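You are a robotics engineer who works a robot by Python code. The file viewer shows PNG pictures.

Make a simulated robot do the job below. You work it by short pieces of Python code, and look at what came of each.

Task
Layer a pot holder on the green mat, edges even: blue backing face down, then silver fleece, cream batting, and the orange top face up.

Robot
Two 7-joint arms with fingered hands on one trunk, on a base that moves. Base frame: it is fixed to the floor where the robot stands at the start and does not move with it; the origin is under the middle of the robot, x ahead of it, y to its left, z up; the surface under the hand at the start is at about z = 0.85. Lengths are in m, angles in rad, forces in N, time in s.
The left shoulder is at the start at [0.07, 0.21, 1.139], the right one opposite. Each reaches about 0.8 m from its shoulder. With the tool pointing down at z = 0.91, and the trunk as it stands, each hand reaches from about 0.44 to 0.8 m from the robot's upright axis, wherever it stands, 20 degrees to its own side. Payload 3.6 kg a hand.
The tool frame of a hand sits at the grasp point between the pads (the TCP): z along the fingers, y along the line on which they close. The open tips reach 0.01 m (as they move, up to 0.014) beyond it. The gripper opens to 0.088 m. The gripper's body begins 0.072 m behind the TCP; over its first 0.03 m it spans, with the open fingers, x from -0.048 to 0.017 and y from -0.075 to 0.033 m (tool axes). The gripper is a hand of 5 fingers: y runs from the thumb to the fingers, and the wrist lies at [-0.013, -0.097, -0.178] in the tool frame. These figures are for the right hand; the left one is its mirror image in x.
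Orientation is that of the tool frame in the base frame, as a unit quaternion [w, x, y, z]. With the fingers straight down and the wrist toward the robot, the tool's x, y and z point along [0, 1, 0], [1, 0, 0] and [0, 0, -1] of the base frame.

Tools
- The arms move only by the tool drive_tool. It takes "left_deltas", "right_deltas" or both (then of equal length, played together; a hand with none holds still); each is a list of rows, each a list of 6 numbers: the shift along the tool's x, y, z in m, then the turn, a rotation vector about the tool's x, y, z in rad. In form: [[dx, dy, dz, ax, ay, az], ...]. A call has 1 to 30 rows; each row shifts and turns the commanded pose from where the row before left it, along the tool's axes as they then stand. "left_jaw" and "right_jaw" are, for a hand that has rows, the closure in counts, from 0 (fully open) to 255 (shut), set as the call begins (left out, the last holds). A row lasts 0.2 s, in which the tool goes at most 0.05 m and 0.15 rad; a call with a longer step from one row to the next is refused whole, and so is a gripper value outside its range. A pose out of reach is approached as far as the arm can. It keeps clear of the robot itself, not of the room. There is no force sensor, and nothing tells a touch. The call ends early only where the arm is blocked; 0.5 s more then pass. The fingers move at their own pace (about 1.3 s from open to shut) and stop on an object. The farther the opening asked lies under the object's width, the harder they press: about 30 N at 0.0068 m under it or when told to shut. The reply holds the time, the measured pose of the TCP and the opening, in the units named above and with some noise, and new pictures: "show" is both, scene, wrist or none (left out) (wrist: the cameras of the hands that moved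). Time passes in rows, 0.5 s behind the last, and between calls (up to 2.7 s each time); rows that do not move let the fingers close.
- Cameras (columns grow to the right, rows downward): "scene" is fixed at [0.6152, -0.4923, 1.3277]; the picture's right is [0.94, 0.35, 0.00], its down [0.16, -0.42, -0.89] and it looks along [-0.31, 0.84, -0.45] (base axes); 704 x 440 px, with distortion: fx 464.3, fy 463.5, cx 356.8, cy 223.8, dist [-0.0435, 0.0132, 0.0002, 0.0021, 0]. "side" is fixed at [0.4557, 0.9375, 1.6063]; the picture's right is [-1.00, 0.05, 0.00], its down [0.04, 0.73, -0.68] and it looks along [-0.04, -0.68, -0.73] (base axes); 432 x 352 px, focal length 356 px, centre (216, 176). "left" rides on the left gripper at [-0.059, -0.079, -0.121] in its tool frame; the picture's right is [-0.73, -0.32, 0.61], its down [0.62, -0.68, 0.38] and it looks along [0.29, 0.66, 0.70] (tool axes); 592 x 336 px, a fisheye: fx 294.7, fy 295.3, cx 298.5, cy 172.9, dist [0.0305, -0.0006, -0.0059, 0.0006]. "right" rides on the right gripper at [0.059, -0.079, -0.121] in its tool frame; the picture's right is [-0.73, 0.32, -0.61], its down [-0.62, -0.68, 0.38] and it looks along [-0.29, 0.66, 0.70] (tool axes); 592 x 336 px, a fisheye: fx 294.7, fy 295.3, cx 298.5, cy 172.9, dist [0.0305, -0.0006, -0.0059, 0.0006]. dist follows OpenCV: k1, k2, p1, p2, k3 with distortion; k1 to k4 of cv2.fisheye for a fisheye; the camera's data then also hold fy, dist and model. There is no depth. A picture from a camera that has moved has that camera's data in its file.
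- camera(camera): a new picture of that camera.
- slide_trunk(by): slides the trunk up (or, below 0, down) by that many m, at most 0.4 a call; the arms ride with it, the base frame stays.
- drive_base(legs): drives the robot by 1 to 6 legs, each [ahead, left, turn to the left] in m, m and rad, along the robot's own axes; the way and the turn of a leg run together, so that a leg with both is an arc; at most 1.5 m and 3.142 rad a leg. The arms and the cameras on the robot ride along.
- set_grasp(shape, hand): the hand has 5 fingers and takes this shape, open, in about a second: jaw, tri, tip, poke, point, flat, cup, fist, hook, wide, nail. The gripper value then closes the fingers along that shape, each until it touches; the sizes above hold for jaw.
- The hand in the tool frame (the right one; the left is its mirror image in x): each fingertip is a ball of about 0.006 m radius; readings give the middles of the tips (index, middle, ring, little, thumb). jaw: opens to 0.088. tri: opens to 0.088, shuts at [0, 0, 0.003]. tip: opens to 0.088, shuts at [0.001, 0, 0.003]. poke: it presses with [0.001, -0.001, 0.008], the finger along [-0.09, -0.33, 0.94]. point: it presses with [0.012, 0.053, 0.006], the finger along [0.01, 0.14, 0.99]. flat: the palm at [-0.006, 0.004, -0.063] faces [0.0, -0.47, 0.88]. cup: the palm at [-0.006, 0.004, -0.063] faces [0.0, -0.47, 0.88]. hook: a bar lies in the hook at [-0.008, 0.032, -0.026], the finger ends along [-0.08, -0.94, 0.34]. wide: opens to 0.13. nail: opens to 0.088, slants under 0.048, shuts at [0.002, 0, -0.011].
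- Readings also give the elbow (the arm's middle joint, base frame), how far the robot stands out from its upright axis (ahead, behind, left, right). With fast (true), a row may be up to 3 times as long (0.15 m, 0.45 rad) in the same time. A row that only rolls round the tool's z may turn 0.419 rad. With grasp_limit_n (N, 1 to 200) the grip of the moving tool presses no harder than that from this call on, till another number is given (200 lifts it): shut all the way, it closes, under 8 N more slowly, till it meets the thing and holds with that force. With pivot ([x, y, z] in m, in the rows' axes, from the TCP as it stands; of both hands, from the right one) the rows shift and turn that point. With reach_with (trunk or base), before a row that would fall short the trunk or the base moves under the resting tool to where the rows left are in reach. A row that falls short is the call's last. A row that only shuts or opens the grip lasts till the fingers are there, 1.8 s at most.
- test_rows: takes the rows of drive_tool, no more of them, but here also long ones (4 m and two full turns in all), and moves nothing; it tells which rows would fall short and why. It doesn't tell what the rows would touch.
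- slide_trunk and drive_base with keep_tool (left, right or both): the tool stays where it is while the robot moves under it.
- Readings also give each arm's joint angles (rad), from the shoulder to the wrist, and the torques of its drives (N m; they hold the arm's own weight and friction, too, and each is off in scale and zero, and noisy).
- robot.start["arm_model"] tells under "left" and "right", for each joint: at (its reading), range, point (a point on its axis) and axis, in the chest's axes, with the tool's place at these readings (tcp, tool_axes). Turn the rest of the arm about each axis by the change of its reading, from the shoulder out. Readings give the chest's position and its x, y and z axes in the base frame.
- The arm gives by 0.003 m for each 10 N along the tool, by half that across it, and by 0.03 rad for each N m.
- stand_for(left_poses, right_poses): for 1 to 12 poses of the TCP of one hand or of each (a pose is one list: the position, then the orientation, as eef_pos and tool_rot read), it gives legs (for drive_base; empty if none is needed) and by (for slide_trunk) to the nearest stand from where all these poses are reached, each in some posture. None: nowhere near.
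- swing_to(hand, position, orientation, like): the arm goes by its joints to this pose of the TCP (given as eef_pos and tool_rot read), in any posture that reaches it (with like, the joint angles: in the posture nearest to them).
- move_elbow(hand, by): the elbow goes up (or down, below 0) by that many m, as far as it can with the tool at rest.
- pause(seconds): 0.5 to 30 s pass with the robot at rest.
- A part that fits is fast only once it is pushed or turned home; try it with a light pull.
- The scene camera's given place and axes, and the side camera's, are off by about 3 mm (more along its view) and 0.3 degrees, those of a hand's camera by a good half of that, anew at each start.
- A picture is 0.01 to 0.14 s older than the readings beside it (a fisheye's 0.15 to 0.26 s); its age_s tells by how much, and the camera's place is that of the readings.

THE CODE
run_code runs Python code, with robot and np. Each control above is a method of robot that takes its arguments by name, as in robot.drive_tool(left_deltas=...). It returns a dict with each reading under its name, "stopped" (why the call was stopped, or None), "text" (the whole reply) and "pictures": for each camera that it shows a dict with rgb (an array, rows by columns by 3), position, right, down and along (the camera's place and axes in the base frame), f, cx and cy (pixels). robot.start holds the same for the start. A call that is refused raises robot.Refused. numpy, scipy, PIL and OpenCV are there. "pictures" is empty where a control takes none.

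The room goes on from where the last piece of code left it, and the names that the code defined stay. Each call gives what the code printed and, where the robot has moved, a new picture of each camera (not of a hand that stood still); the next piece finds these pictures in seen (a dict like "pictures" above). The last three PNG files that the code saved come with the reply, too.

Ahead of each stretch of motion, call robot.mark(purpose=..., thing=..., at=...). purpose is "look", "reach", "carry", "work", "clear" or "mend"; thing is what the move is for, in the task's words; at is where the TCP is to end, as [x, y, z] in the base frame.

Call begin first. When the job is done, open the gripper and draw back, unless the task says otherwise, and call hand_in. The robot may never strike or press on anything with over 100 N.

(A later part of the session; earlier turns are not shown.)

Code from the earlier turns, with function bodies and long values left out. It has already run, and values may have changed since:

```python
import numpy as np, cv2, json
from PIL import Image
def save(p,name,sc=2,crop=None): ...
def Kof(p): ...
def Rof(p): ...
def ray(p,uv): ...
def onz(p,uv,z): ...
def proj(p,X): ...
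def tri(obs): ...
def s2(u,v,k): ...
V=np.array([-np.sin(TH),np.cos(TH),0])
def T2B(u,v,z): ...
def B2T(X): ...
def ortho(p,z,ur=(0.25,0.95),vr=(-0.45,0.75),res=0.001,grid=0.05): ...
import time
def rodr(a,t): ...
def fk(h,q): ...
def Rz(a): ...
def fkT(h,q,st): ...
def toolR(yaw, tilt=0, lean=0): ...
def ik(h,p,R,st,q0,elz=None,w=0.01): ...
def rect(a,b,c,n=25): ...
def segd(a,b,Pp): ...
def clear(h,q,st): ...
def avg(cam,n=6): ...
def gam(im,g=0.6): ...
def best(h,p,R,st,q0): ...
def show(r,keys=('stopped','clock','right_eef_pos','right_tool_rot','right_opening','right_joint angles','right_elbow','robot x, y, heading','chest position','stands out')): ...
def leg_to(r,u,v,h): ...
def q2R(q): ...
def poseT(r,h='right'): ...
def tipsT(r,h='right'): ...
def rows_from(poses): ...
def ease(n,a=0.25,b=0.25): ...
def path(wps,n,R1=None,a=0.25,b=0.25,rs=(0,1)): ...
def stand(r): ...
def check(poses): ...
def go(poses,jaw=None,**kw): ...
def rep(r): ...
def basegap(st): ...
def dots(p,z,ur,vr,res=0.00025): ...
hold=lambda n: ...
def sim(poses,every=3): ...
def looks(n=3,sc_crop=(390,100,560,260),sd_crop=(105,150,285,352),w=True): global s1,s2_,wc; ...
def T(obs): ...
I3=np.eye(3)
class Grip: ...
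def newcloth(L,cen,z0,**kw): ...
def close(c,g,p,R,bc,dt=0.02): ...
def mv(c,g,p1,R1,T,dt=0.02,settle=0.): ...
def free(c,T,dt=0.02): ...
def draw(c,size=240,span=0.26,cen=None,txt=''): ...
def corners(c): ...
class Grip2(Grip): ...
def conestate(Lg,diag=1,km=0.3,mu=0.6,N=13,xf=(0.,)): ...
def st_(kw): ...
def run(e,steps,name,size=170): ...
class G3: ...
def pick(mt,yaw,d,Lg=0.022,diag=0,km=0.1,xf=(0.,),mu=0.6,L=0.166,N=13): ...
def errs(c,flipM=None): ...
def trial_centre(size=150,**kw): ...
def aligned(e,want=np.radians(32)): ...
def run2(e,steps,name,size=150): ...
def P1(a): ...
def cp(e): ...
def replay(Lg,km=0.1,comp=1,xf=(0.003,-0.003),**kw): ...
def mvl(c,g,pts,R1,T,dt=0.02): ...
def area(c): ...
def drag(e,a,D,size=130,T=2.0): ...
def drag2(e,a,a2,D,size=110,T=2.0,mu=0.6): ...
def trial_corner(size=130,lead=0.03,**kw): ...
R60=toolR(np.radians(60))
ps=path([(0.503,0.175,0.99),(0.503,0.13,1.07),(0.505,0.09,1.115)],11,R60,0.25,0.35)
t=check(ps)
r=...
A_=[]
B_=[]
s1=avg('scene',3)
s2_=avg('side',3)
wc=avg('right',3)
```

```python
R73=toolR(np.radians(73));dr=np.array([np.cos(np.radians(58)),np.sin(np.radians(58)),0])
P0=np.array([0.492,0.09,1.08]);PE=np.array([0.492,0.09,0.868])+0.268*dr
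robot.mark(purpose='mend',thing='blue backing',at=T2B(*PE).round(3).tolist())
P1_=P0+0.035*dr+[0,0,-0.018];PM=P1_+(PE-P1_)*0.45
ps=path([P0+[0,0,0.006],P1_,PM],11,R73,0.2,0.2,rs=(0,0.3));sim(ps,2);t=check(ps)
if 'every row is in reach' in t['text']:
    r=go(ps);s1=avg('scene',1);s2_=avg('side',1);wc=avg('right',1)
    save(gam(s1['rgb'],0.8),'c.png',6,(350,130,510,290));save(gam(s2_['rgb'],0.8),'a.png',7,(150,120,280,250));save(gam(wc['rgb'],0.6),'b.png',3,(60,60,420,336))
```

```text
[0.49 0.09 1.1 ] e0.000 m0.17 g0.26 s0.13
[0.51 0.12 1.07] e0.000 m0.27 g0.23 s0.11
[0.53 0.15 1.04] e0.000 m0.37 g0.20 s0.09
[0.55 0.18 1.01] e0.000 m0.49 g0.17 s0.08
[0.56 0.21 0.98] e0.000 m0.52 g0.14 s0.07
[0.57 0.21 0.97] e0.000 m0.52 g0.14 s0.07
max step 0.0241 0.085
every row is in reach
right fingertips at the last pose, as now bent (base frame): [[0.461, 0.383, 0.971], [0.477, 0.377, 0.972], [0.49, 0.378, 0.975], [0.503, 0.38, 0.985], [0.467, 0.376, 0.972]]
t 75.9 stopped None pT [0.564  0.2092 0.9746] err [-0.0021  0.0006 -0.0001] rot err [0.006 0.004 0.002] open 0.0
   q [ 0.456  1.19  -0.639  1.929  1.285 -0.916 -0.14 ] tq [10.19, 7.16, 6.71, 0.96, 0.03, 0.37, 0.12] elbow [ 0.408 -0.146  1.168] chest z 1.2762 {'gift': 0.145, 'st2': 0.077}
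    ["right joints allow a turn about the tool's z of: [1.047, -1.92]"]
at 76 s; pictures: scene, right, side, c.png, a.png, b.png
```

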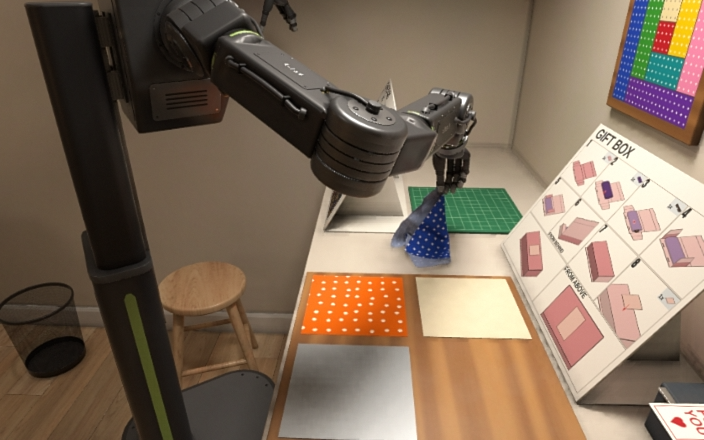

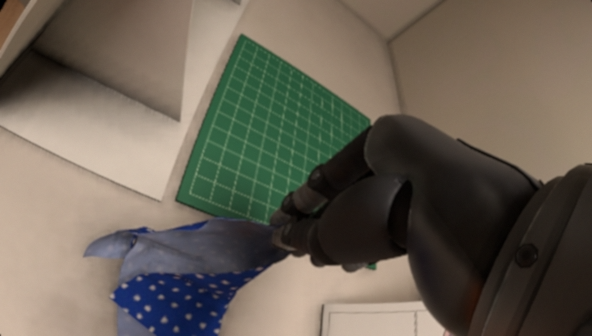

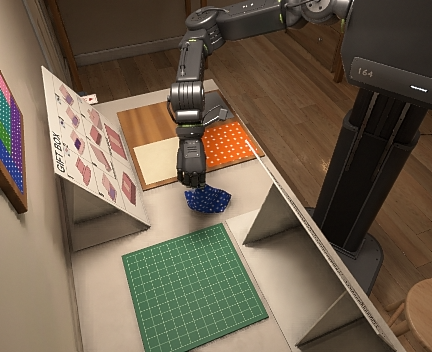

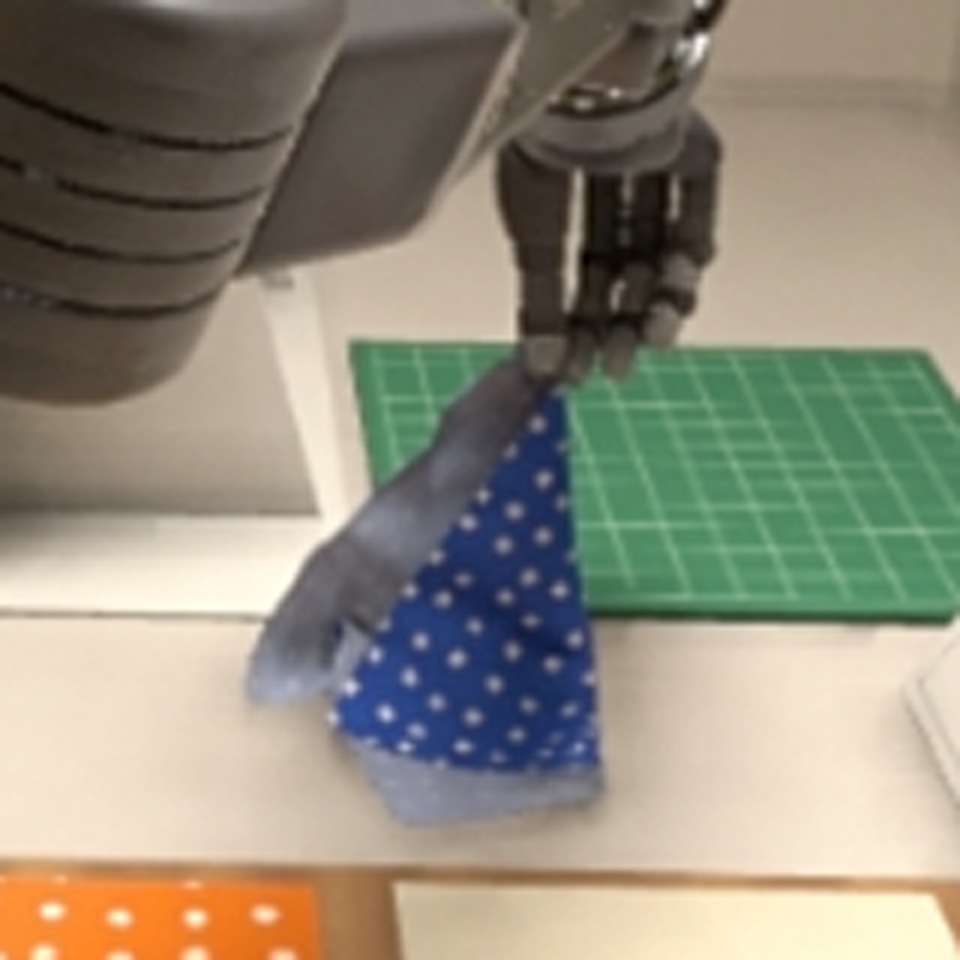

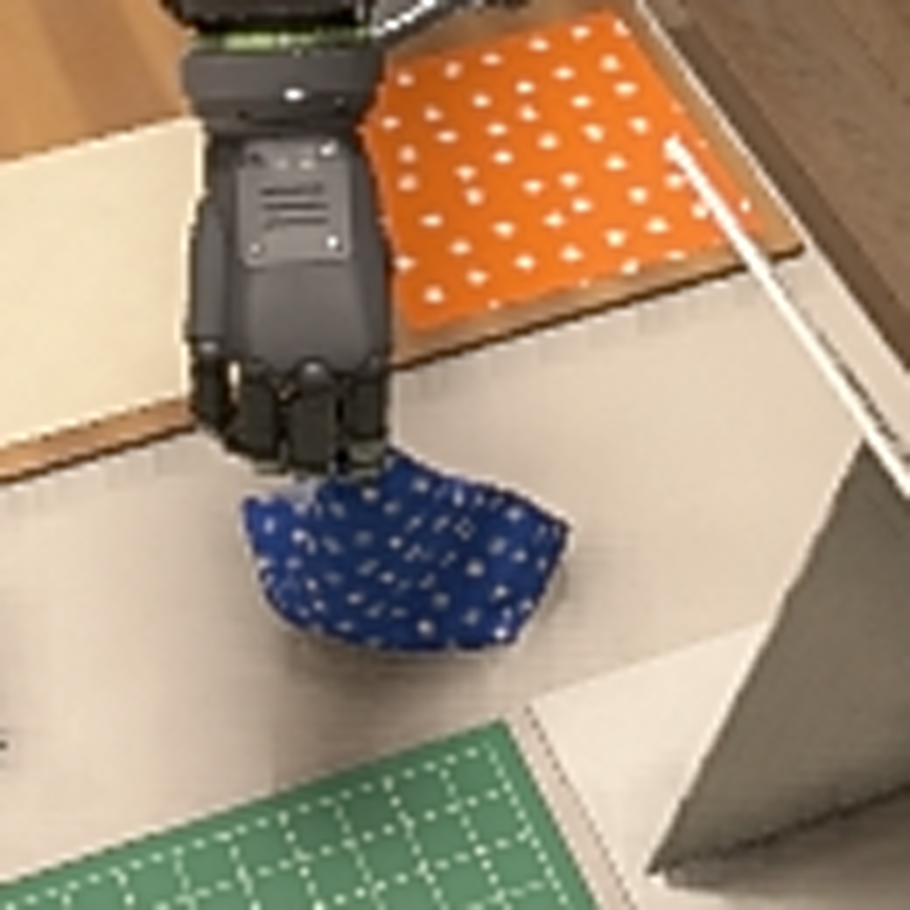

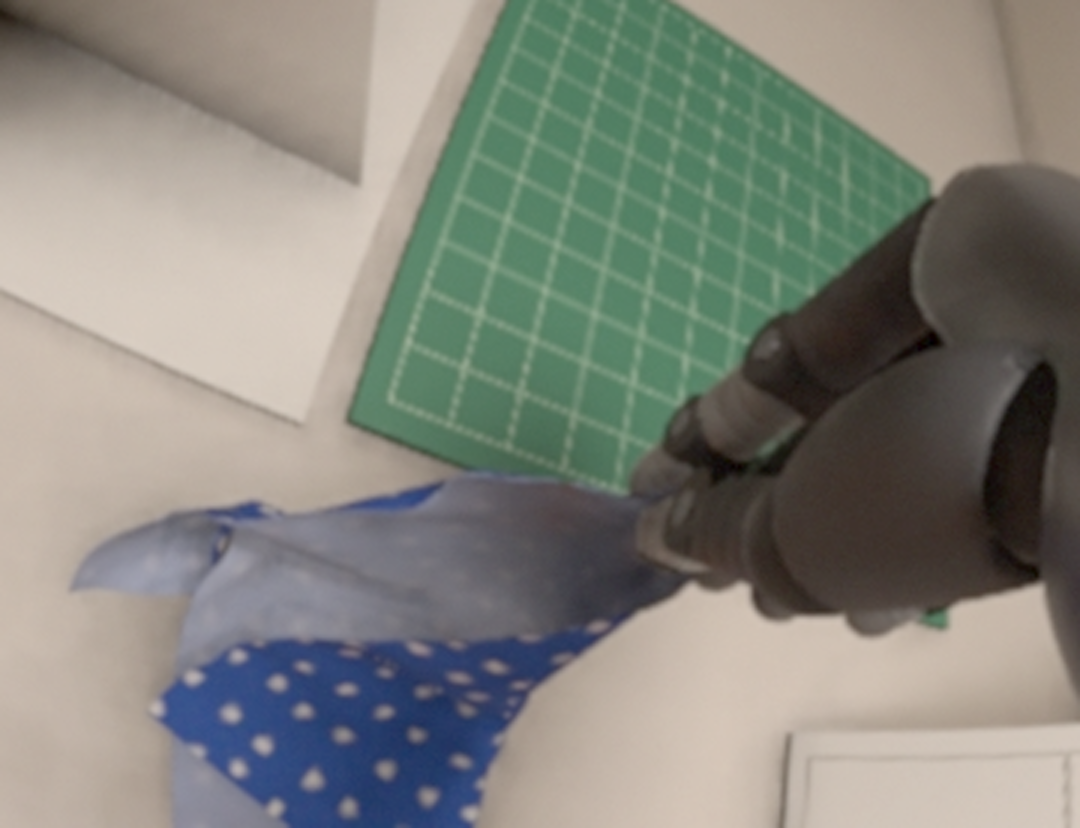

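```python
s1=avg('scene',5);s2_=avg('side',5);wc=avg('right',5)
save(gam(s1['rgb'],0.7),'c.png',12,(383,185,460,272));save(gam(s2_['rgb'],0.55),'a.png',16,(178,176,238,222));save(gam(wc['rgb'],0.6),'b.png',6,(70,200,280,336))
```

```text
at 76 s; pictures: c.png, a.png, b.png
```

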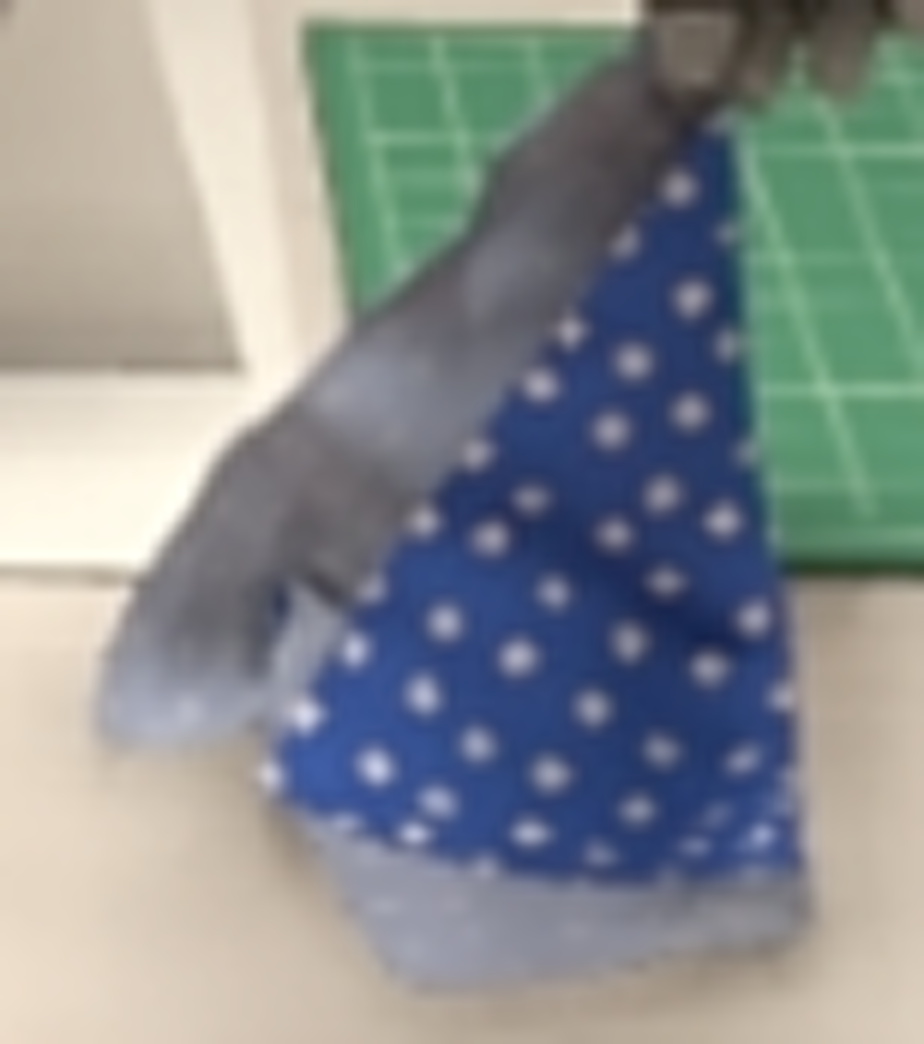

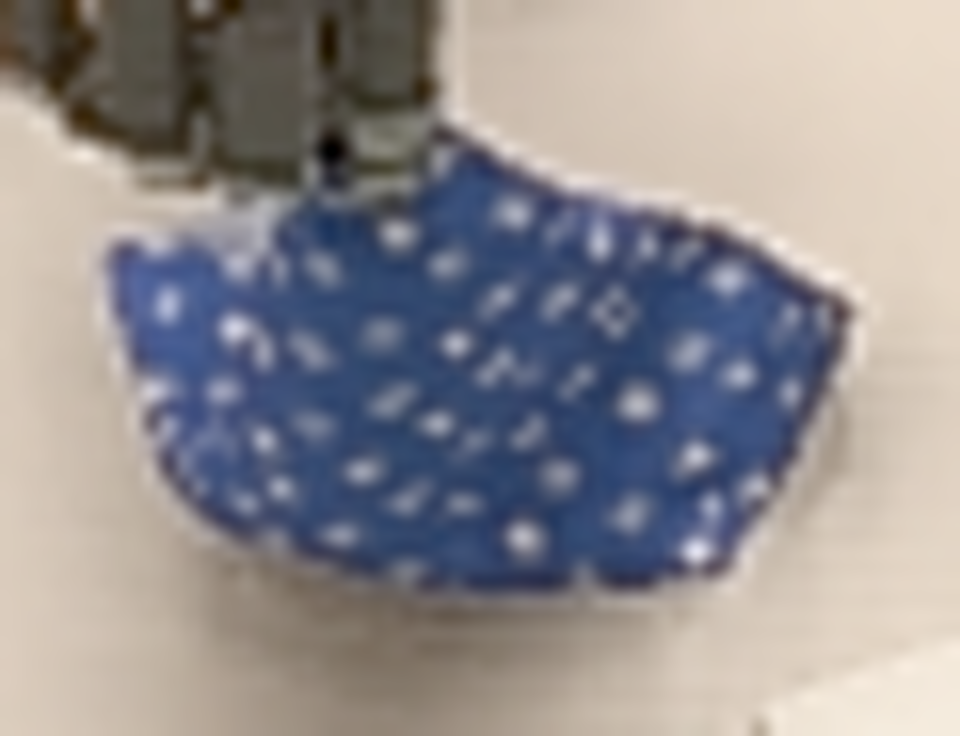

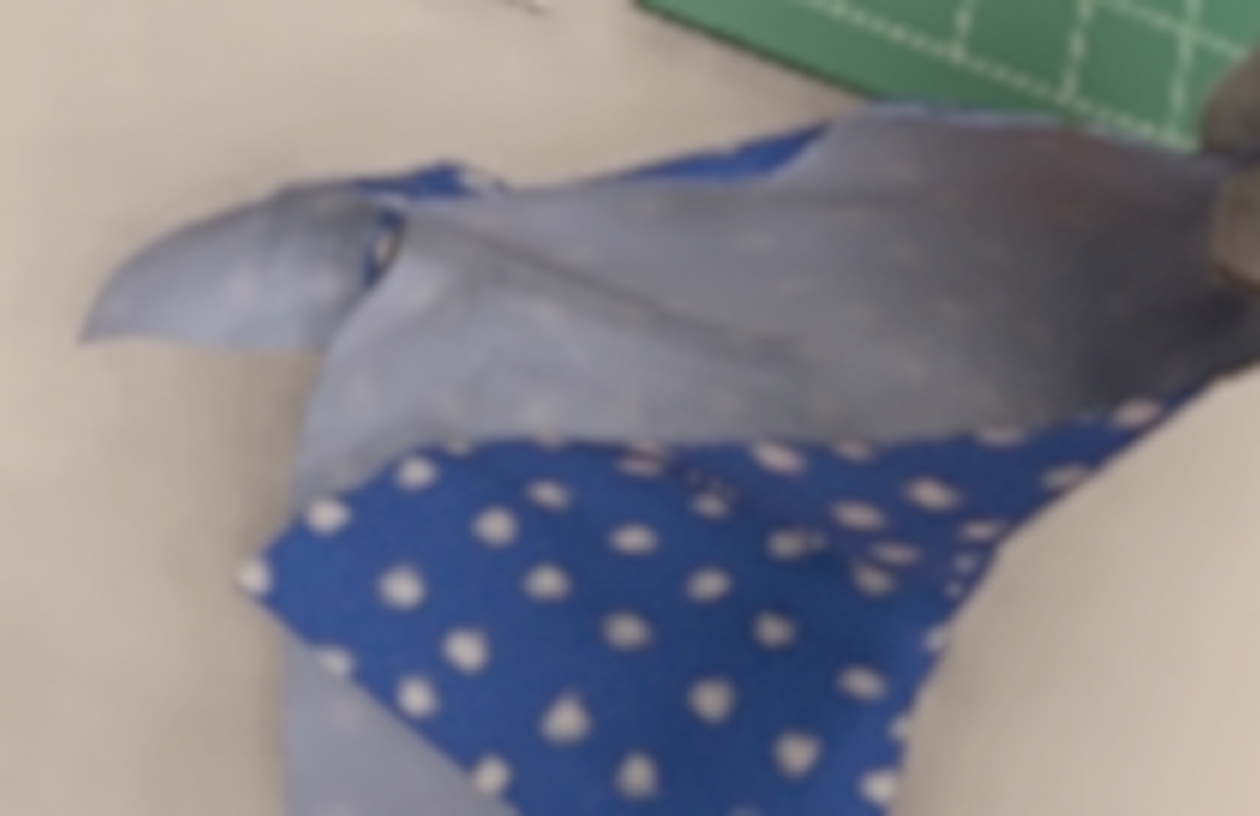

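```python
print(B2T(onz(s1,[(418,267),(450,262),(392,246)],0.852)).round(3))
ps=path([(0.625,0.225,0.945),(0.65,0.255,0.90),(0.655,0.285,0.868)],10,toolR(np.radians(58)),0.2,0.25);sim(ps,2);t=check(ps)
if 'every row is in reach' in t['text']:
    r=go(ps);s1=avg('scene',1);s2_=avg('side',1);wc=avg('right',1)
    save(gam(s1['rgb'],0.8),'c.png',6,(370,160,530,290));save(gam(s2_['rgb'],0.8),'a.png',7,(130,150,260,270));save(gam(wc['rgb'],0.6),'b.png',3,(0,60,360,336))
```

```text
[[0.518 0.104 0.852]
 [0.583 0.124 0.852]
 [0.471 0.185 0.852]]
[0.59 0.21 0.97] e0.000 m0.47 g0.12 s0.07
[0.62 0.22 0.95] e0.000 m0.47 g0.08 s0.08
[0.65 0.25 0.91] e0.000 m0.51 g0.05 s0.09
[0.65 0.27 0.88] e0.000 m0.56 g0.05 s0.10
[0.66 0.29 0.87] e0.000 m0.58 g0.06 s0.09
max step 0.0224 0.034
every row is in reach
right fingertips at the last pose, as now bent (base frame): [[0.522, 0.485, 0.865], [0.536, 0.476, 0.866], [0.549, 0.473, 0.869], [0.562, 0.472, 0.879], [0.527, 0.478, 0.866]]
t 78.4 stopped None pT [0.6535 0.2859 0.8694] err [-0.0015  0.0009  0.0014] rot err [-0.001 -0.006 -0.004] open 0.0
   q [ 0.627  0.721 -0.749  1.319  0.976 -0.836 -0.105] tq [13.61, 4.19, 4.64, 1.67, 0.11, 0.25, 0.14] elbow [ 0.422 -0.022  1.093] chest z 1.2762 {'gift': 0.057, 'st2': 0.094}
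    ["right joints allow a turn about the tool's z of: [1.222, -1.047]"]
at 79 s; pictures: scene, right, side, c.png, a.png, b.png
```

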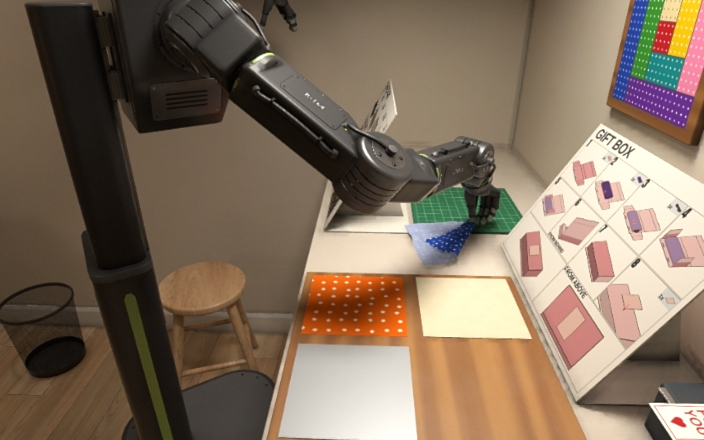

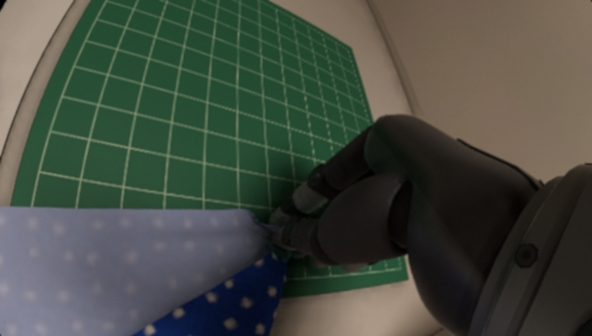

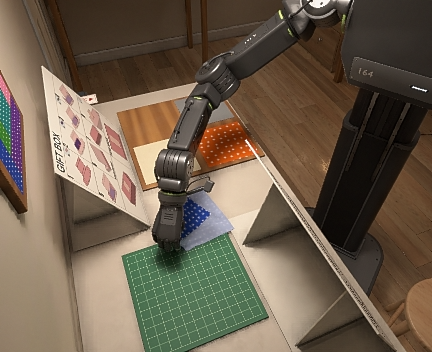

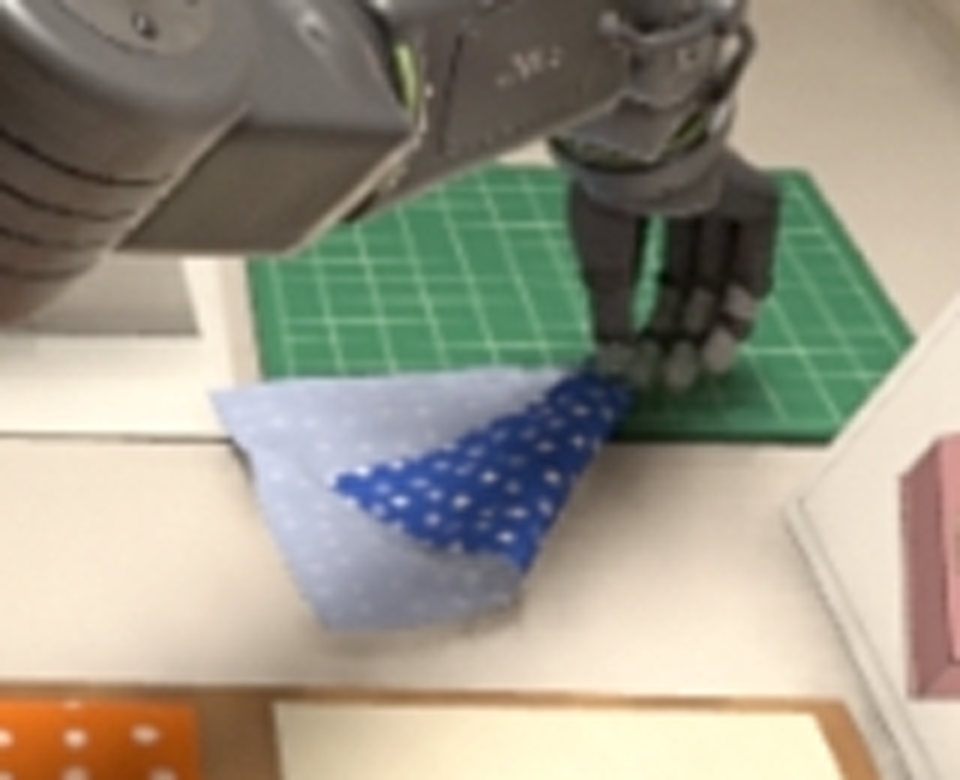

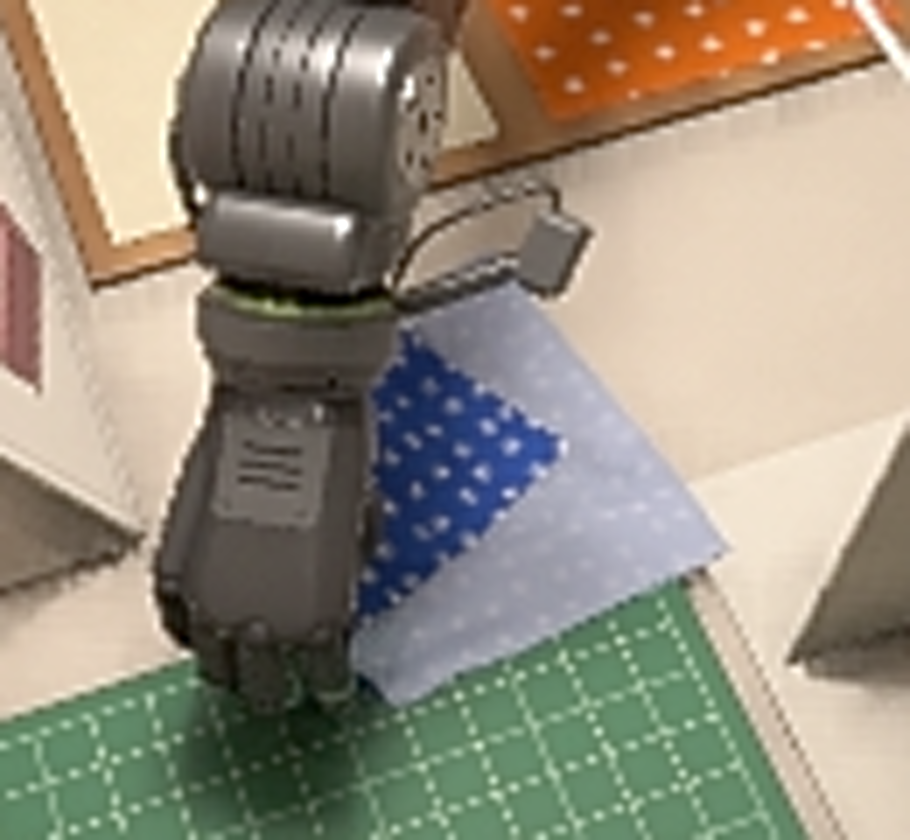

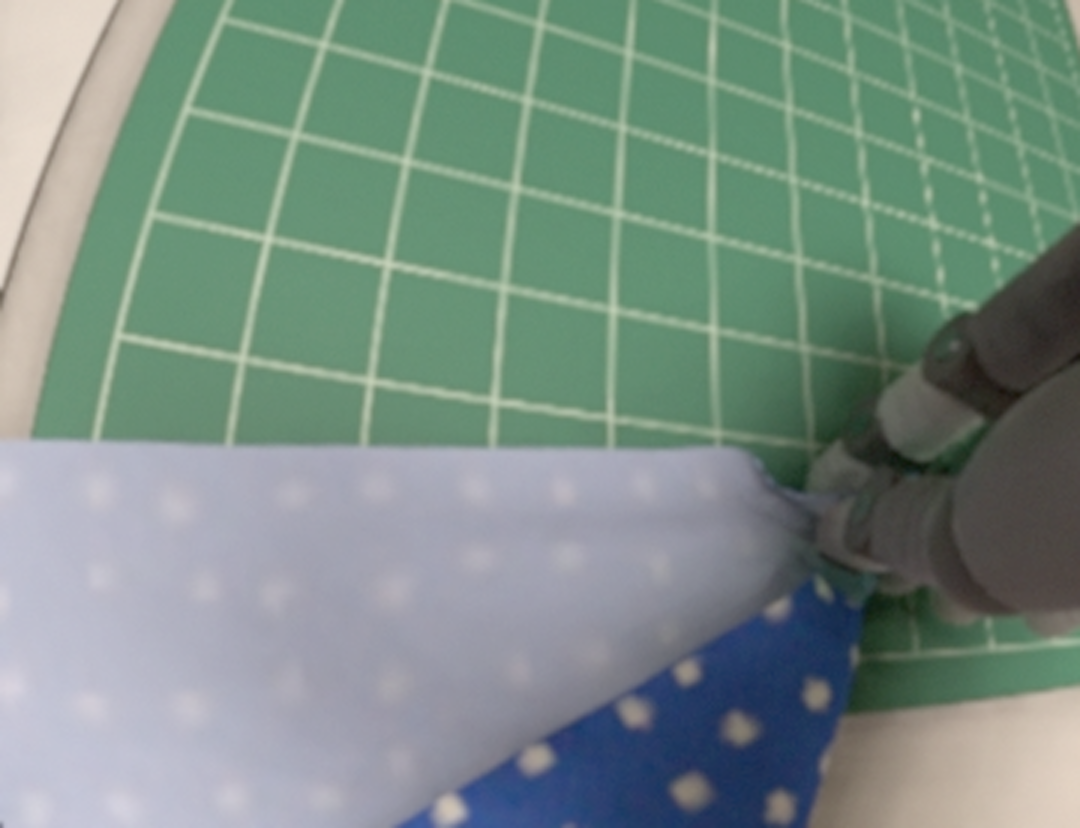

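```python
class GS:   # single-layer corner clamp, slightly cupped toward the thumb
    def __init__(s,c,cup=0.002):
        e=np.array([1,1])/2**.5;ex=np.array([-e[1],e[0]]);t=np.array([1,1])*c.L/2
        s.P=[(c.bary(t-e*0.016),(0,0,0.003)),(c.bary(t-e*0.007),(0,0,-0.006)),(c.bary(t-e*0.016+ex*0.007),(0.007,-cup,0.003)),(c.bary(t-e*0.016-ex*0.007),(-0.007,-cup,0.003))]
    def att(s,p,R,cl_): return [(i,w,p+R@np.array(o),I3*0.1) for (i,w),o in s.P]
def hang(Lg,diag,N=13,cup=0.002,**kw):
    c=newcloth(0.177,(0,0),-1.,Lg=Lg,ks=1e5,shear=1,diag=diag,N=N,**kw);c.selfr=0.35*c.h;g=GS(c,cup);g.R=toolR(np.pi/4);g.p=np.array([0,0,0.225])
    e=np.array([1,1])/2**.5;ex=np.array([-e[1],e[0]]);s_=(c.L/2*2**.5-0.016)-c.M@e;t_=c.M@ex
    c.x=g.p+np.outer(t_,g.R[:,0])+np.outer(s_+0.003,g.R[:,2])-np.outer(2.0*t_**2,g.R[:,1]);c.lam*=0
    mv(c,g,g.p,g.R,0.04,settle=2.5);k=(corners(c)-g.p)@g.R
    print(Lg,diag,N,'tip',k[0].round(3),'sides',k[1].round(3),k[2].round(3),'gap',np.linalg.norm(k[1]-k[2]).round(3));return c,g
t0=time.time();HS=[hang(Lg,dg) for Lg in(0.014,0.017,0.02,0.023) for dg in(0,1)]
print('real: tip y +0.012 z 0.225; sides y -0.06..-0.085 z 0.13..0.14, gap 0.035',time.time()-t0)
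Image.fromarray(np.hstack([draw(h[0],160) for h in HS])).save('s0.png')
```

```text
0.014 0 13 tip [0.001 0.041 0.236] sides [ 0.013 -0.061  0.149] [-0.019 -0.053  0.15 ] gap 0.033
0.014 1 13 tip [0.    0.027 0.238] sides [-0.067 -0.071  0.134] [ 0.067 -0.071  0.134] gap 0.133
0.017 0 13 tip [0.    0.044 0.236] sides [-0.005 -0.071  0.146] [ 0.005 -0.071  0.146] gap 0.01
0.017 1 13 tip [-0.     0.015  0.24 ] sides [-0.108 -0.046  0.121] [ 0.108 -0.046  0.121] gap 0.217
0.02 0 13 tip [-0.     0.043  0.236] sides [-0.035 -0.077  0.141] [ 0.035 -0.077  0.141] gap 0.07
0.02 1 13 tip [ 0.    -0.001  0.241] sides [-0.124 -0.01   0.116] [ 0.124 -0.01   0.116] gap 0.249
0.023 0 13 tip [-0.     0.036  0.237] sides [-0.07  -0.072  0.133] [ 0.07  -0.072  0.133] gap 0.14
0.023 1 13 tip [-0.    -0.001  0.241] sides [-0.125  0.003  0.115] [0.125 0.003 0.115] gap 0.25
real: tip y +0.012 z 0.225; sides y -0.06..-0.085 z 0.13..0.14, gap 0.035 23.258736610412598
at 79 s; pictures: s0.png
```

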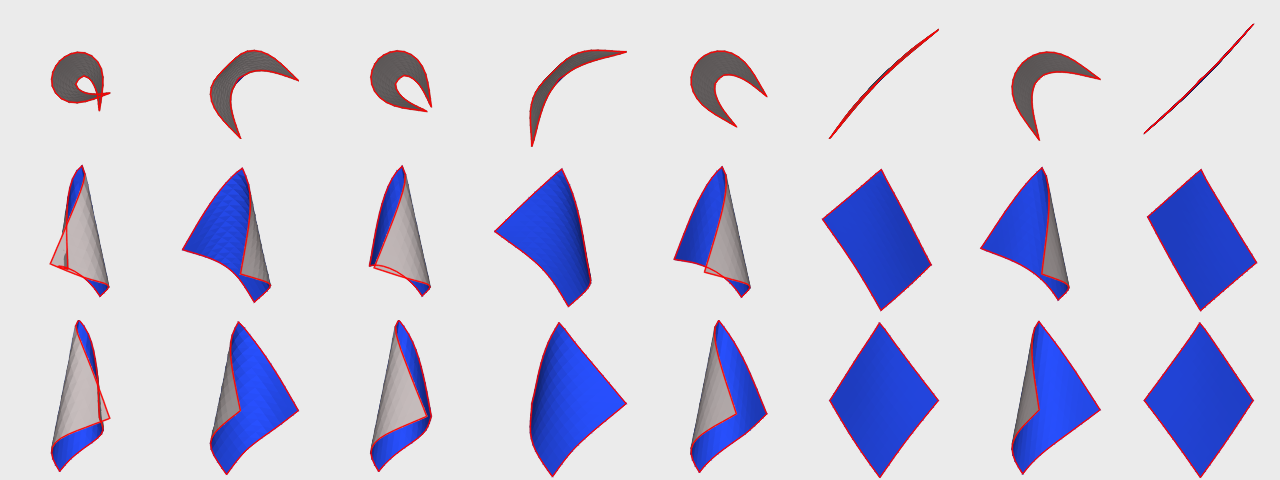

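```python
t0=time.time();HS=[hang(Lg,2,N=N) for Lg,N in((0.012,13),(0.015,13),(0.018,13),(0.013,9),(0.016,9))]+[hang(0.018,0,N=9),hang(0.016,0,N=9),hang(0.016,1,N=9)]
Image.fromarray(np.hstack([draw(h[0],160) for h in HS])).save('s0.png')
def trial_wide(d,size=130,**kw):
    c,g=pick((0,-d/2),np.pi/2,d,**kw);ims=[draw(c,size,txt='d%.2f '%d+str(list(kw.values())[:2]))]
    mv(c,g,g.p0+[0,0,0.13],g.R,1.0,settle=0.8);ims.append(draw(c,size,txt='drop %.3f'%(g.p[2]-c.x[:,2].min())))
    mv(c,g,g.p0,g.R,1.2);ims.append(draw(c,size))
    for k in range(30):c.step(0.02,g.att(g.p,g.R,1-(k+1)/30),4)
    free(c,0.6);ims.append(draw(c,size,cen=(0,0,0)));print(d,kw,errs(c))
    return np.hstack([im[:2*size] for im in ims])
V_=[dict(Lg=0.0185,diag=0,mu=1.0,xf=(0.005,-0.009)),dict(Lg=0.016,diag=2,mu=1.0,xf=(0.005,-0.009))]
Image.fromarray(np.vstack([np.hstack([trial_wide(d,**k) for k in V_]) for d in(0.04,0.095,0.14)])).save('s1.png');print(time.time()-t0)
```

```text
0.012 2 13 tip [0.    0.04  0.236] sides [ 0.011 -0.063  0.148] [-0.015 -0.056  0.149] gap 0.026
0.015 2 13 tip [0.    0.043 0.236] sides [-0.01  -0.072  0.145] [ 0.01  -0.072  0.145] gap 0.02
0.018 2 13 tip [0.    0.041 0.236] sides [-0.041 -0.077  0.14 ] [ 0.041 -0.077  0.14 ] gap 0.081
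0.013 2 9 tip [0.    0.047 0.235] sides [-0.013 -0.075  0.142] [ 0.012 -0.074  0.143] gap 0.025
0.016 2 9 tip [-0.     0.044  0.236] sides [-0.032 -0.076  0.14 ] [ 0.032 -0.076  0.14 ] gap 0.065
0.018 0 9 tip [0.    0.044 0.236] sides [-0.02  -0.075  0.143] [ 0.02  -0.075  0.143] gap 0.04
0.016 0 9 tip [-0.     0.045  0.236] sides [-0.002 -0.07   0.145] [ 0.005 -0.072  0.144] gap 0.008
0.016 1 9 tip [-0.     0.004  0.24 ] sides [-0.122 -0.022  0.116] [ 0.122 -0.022  0.116] gap 0.244
0.04 {'Lg': 0.0185, 'diag': 0, 'mu': 1.0, 'xf': (0.005, -0.009)} ([19.0, 20.0, 9.0, 4.0], 35)
0.04 {'Lg': 0.016, 'diag': 2, 'mu': 1.0, 'xf': (0.005, -0.009)} ([44.0, 164.0, 69.0, 93.0], 32)
0.095 {'Lg': 0.0185, 'diag': 0, 'mu': 1.0, 'xf': (0.005, -0.009)} ([23.0, 39.0, 151.0, 71.0], 34)
0.095 {'Lg': 0.016, 'diag': 2, 'mu': 1.0, 'xf': (0.005, -0.009)} ([127.0, 35.0, 97.0, 139.0], 45)
0.14 {'Lg': 0.0185, 'diag': 0, 'mu': 1.0, 'xf': (0.005, -0.009)} ([12.0, 161.0, 158.0, 18.0], 26)
0.14 {'Lg': 0.016, 'diag': 2, 'mu': 1.0, 'xf': (0.005, -0.009)} ([51.0, 138.0, 34.0, 5.0], 55)
47.223482608795166
at 79 s; pictures: s0.png, s1.png
```

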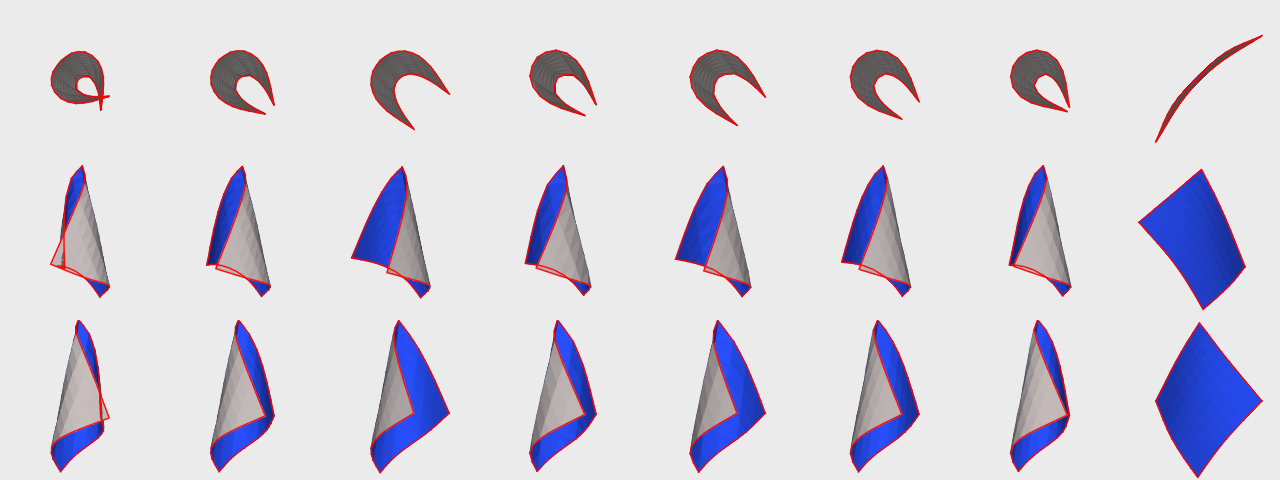

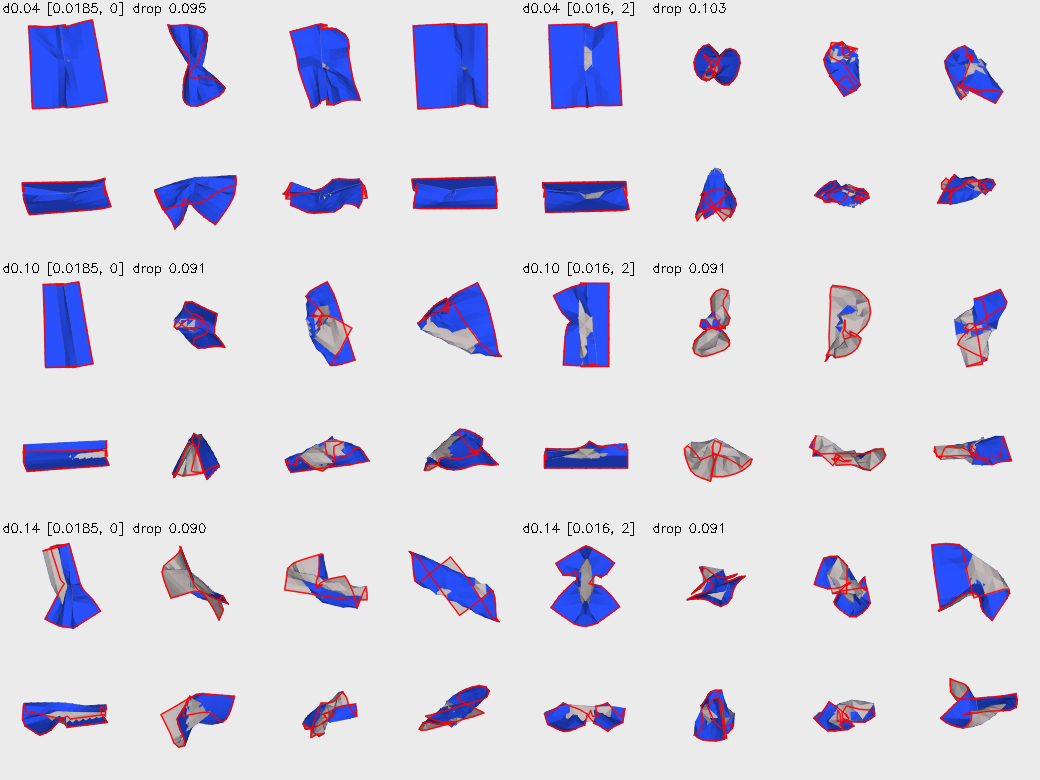

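```python
HB=[hang(0.0185,0,N=11),hang(0.0155,2,N=11)]
def lay(h,sgn,prof,T,mu,size=110,name=''):
    c,g=cp(h);c.mu=mu;c.z0=g.p[2]-0.236-0.012;z0=c.z0;e=np.array([1,1,0])/2**.5*sgn;ex=np.array([-1,1,0])/2**.5;p0=g.p*[1,1,0]
    mvl(c,g,[p0+e*a+ex*b+[0,0,z0+z] for a,b,z in prof],g.R,T);a1=area(c);free(c,0.6)
    return draw(c,size,0.3,txt='%s %.2f'%(name,abs(area(c))))[:size]
PR={'45':[(0,0,.238),(.03,0,.222),(.26,0,.012)],'arc':[(0,0,.238),(.06,0,.22),(.19,0,.15),(.27,0,.06),(.29,0,.012)],'steep':[(0,0,.238),(.03,0,.222),(.09,0,.12),(.15,0,.05),(.27,0,.012)],'long':[(0,0,.238),(.03,0,.222),(.36,0,.012)]}
t0=time.time();rows=[]
for h in HB:
    for sgn in(1,-1):
        rows.append(np.hstack([lay(h,sgn,PR[k],T_,mu,name='%s%+d T%.1f m%.1f'%(k[:2],sgn,T_,mu)) for k in PR for T_,mu in((2.5,0.5),(2.5,1.0),(0.7,1.0))]))
Image.fromarray(np.vstack(rows)).save('s0.png');print(time.time()-t0)
```

```text
0.0185 0 11 tip [0.    0.044 0.236] sides [-0.02  -0.075  0.143] [ 0.02  -0.075  0.143] gap 0.041
0.0155 2 11 tip [-0.     0.043  0.236] sides [-0.022 -0.075  0.143] [ 0.022 -0.076  0.143] gap 0.044
92.93309664726257
at 79 s; pictures: s0.png
```

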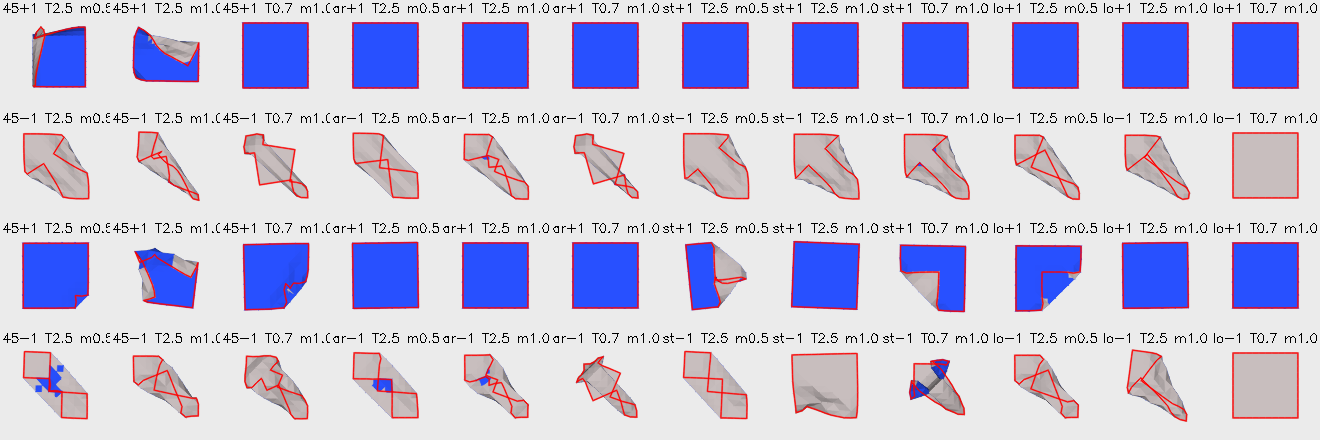

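```python
cn=B2T(onz(s1,[(424,264)],0.852))[0];print(cn,B2T(onz(s2_,[(202.5,190)],0.852))[0])
e45=np.array([1,1,0])/2**.5;R45=toolR(np.pi/4)
H=cn+0.02*e45;H[2]=0.905
robot.mark(purpose='mend',thing='blue backing',at=T2B(H[0],H[1],0.86).round(3).tolist())
ps=hold(2)+path([(0.65,0.278,0.90),(0.60,0.21,0.925),H],11,R45,0.25,0.3);sim(ps,3);t=check(ps)
if 'every row is in reach' in t['text']:
    r=go(ps,jaw=178);print(r['right_fingertips']);s1=avg('scene',3);s2_=avg('side',3);wc=avg('right',3)
    save(gam(s1['rgb'],0.8),'c.png',6,(370,160,530,290));save(gam(s2_['rgb'],0.8),'a.png',7,(130,150,260,270));save(gam(wc['rgb'],0.6),'b.png',3,(100,60,460,336))
```

```text
[0.5309 0.115  0.852 ] [0.5276 0.1299 0.852 ]
[0.65 0.28 0.87] e0.000 m0.57 g0.06 s0.09
[0.63 0.25 0.92] e0.000 m0.47 g0.07 s0.07
[0.58 0.18 0.92] e0.000 m0.56 g0.10 s0.07
[0.55 0.13 0.91] e0.000 m0.47 g0.12 s0.10
[0.55 0.13 0.9 ] e0.000 m0.47 g0.13 s0.11
max step 0.0281 0.028
every row is in reach
right fingertips at the last pose, as now bent (base frame): [[0.469, 0.303, 0.901], [0.481, 0.291, 0.902], [0.493, 0.285, 0.905], [0.505, 0.281, 0.915], [0.472, 0.295, 0.902]]
t 82.4 stopped None pT [0.5436 0.1298 0.9053] err [-0.0015  0.0006  0.0003] rot err [-0.007  0.004 -0.003] open 0.0271
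   q [-0.059  1.368 -0.496  2.07   0.654 -0.649  0.724] tq [6.06, 9.61, 6.24, 1.38, -0.2, 0.27, 0.11] elbow [ 0.367 -0.19   1.201] chest z 1.2762 {'gift': 0.131, 'st2': 0.112}
    ["right joints allow a turn about the tool's z of: [0.873, -0.175]"]
[[0.0049, 0.0186, 0.0038], [-0.0085, 0.0194, 0.0035], [-0.0223, 0.0204, -0.0001], [-0.0361, 0.0204, -0.0095], [-0.0003, -0.0202, 0.0029]]
at 82 s; pictures: scene, right, side, c.png, a.png, b.png
```

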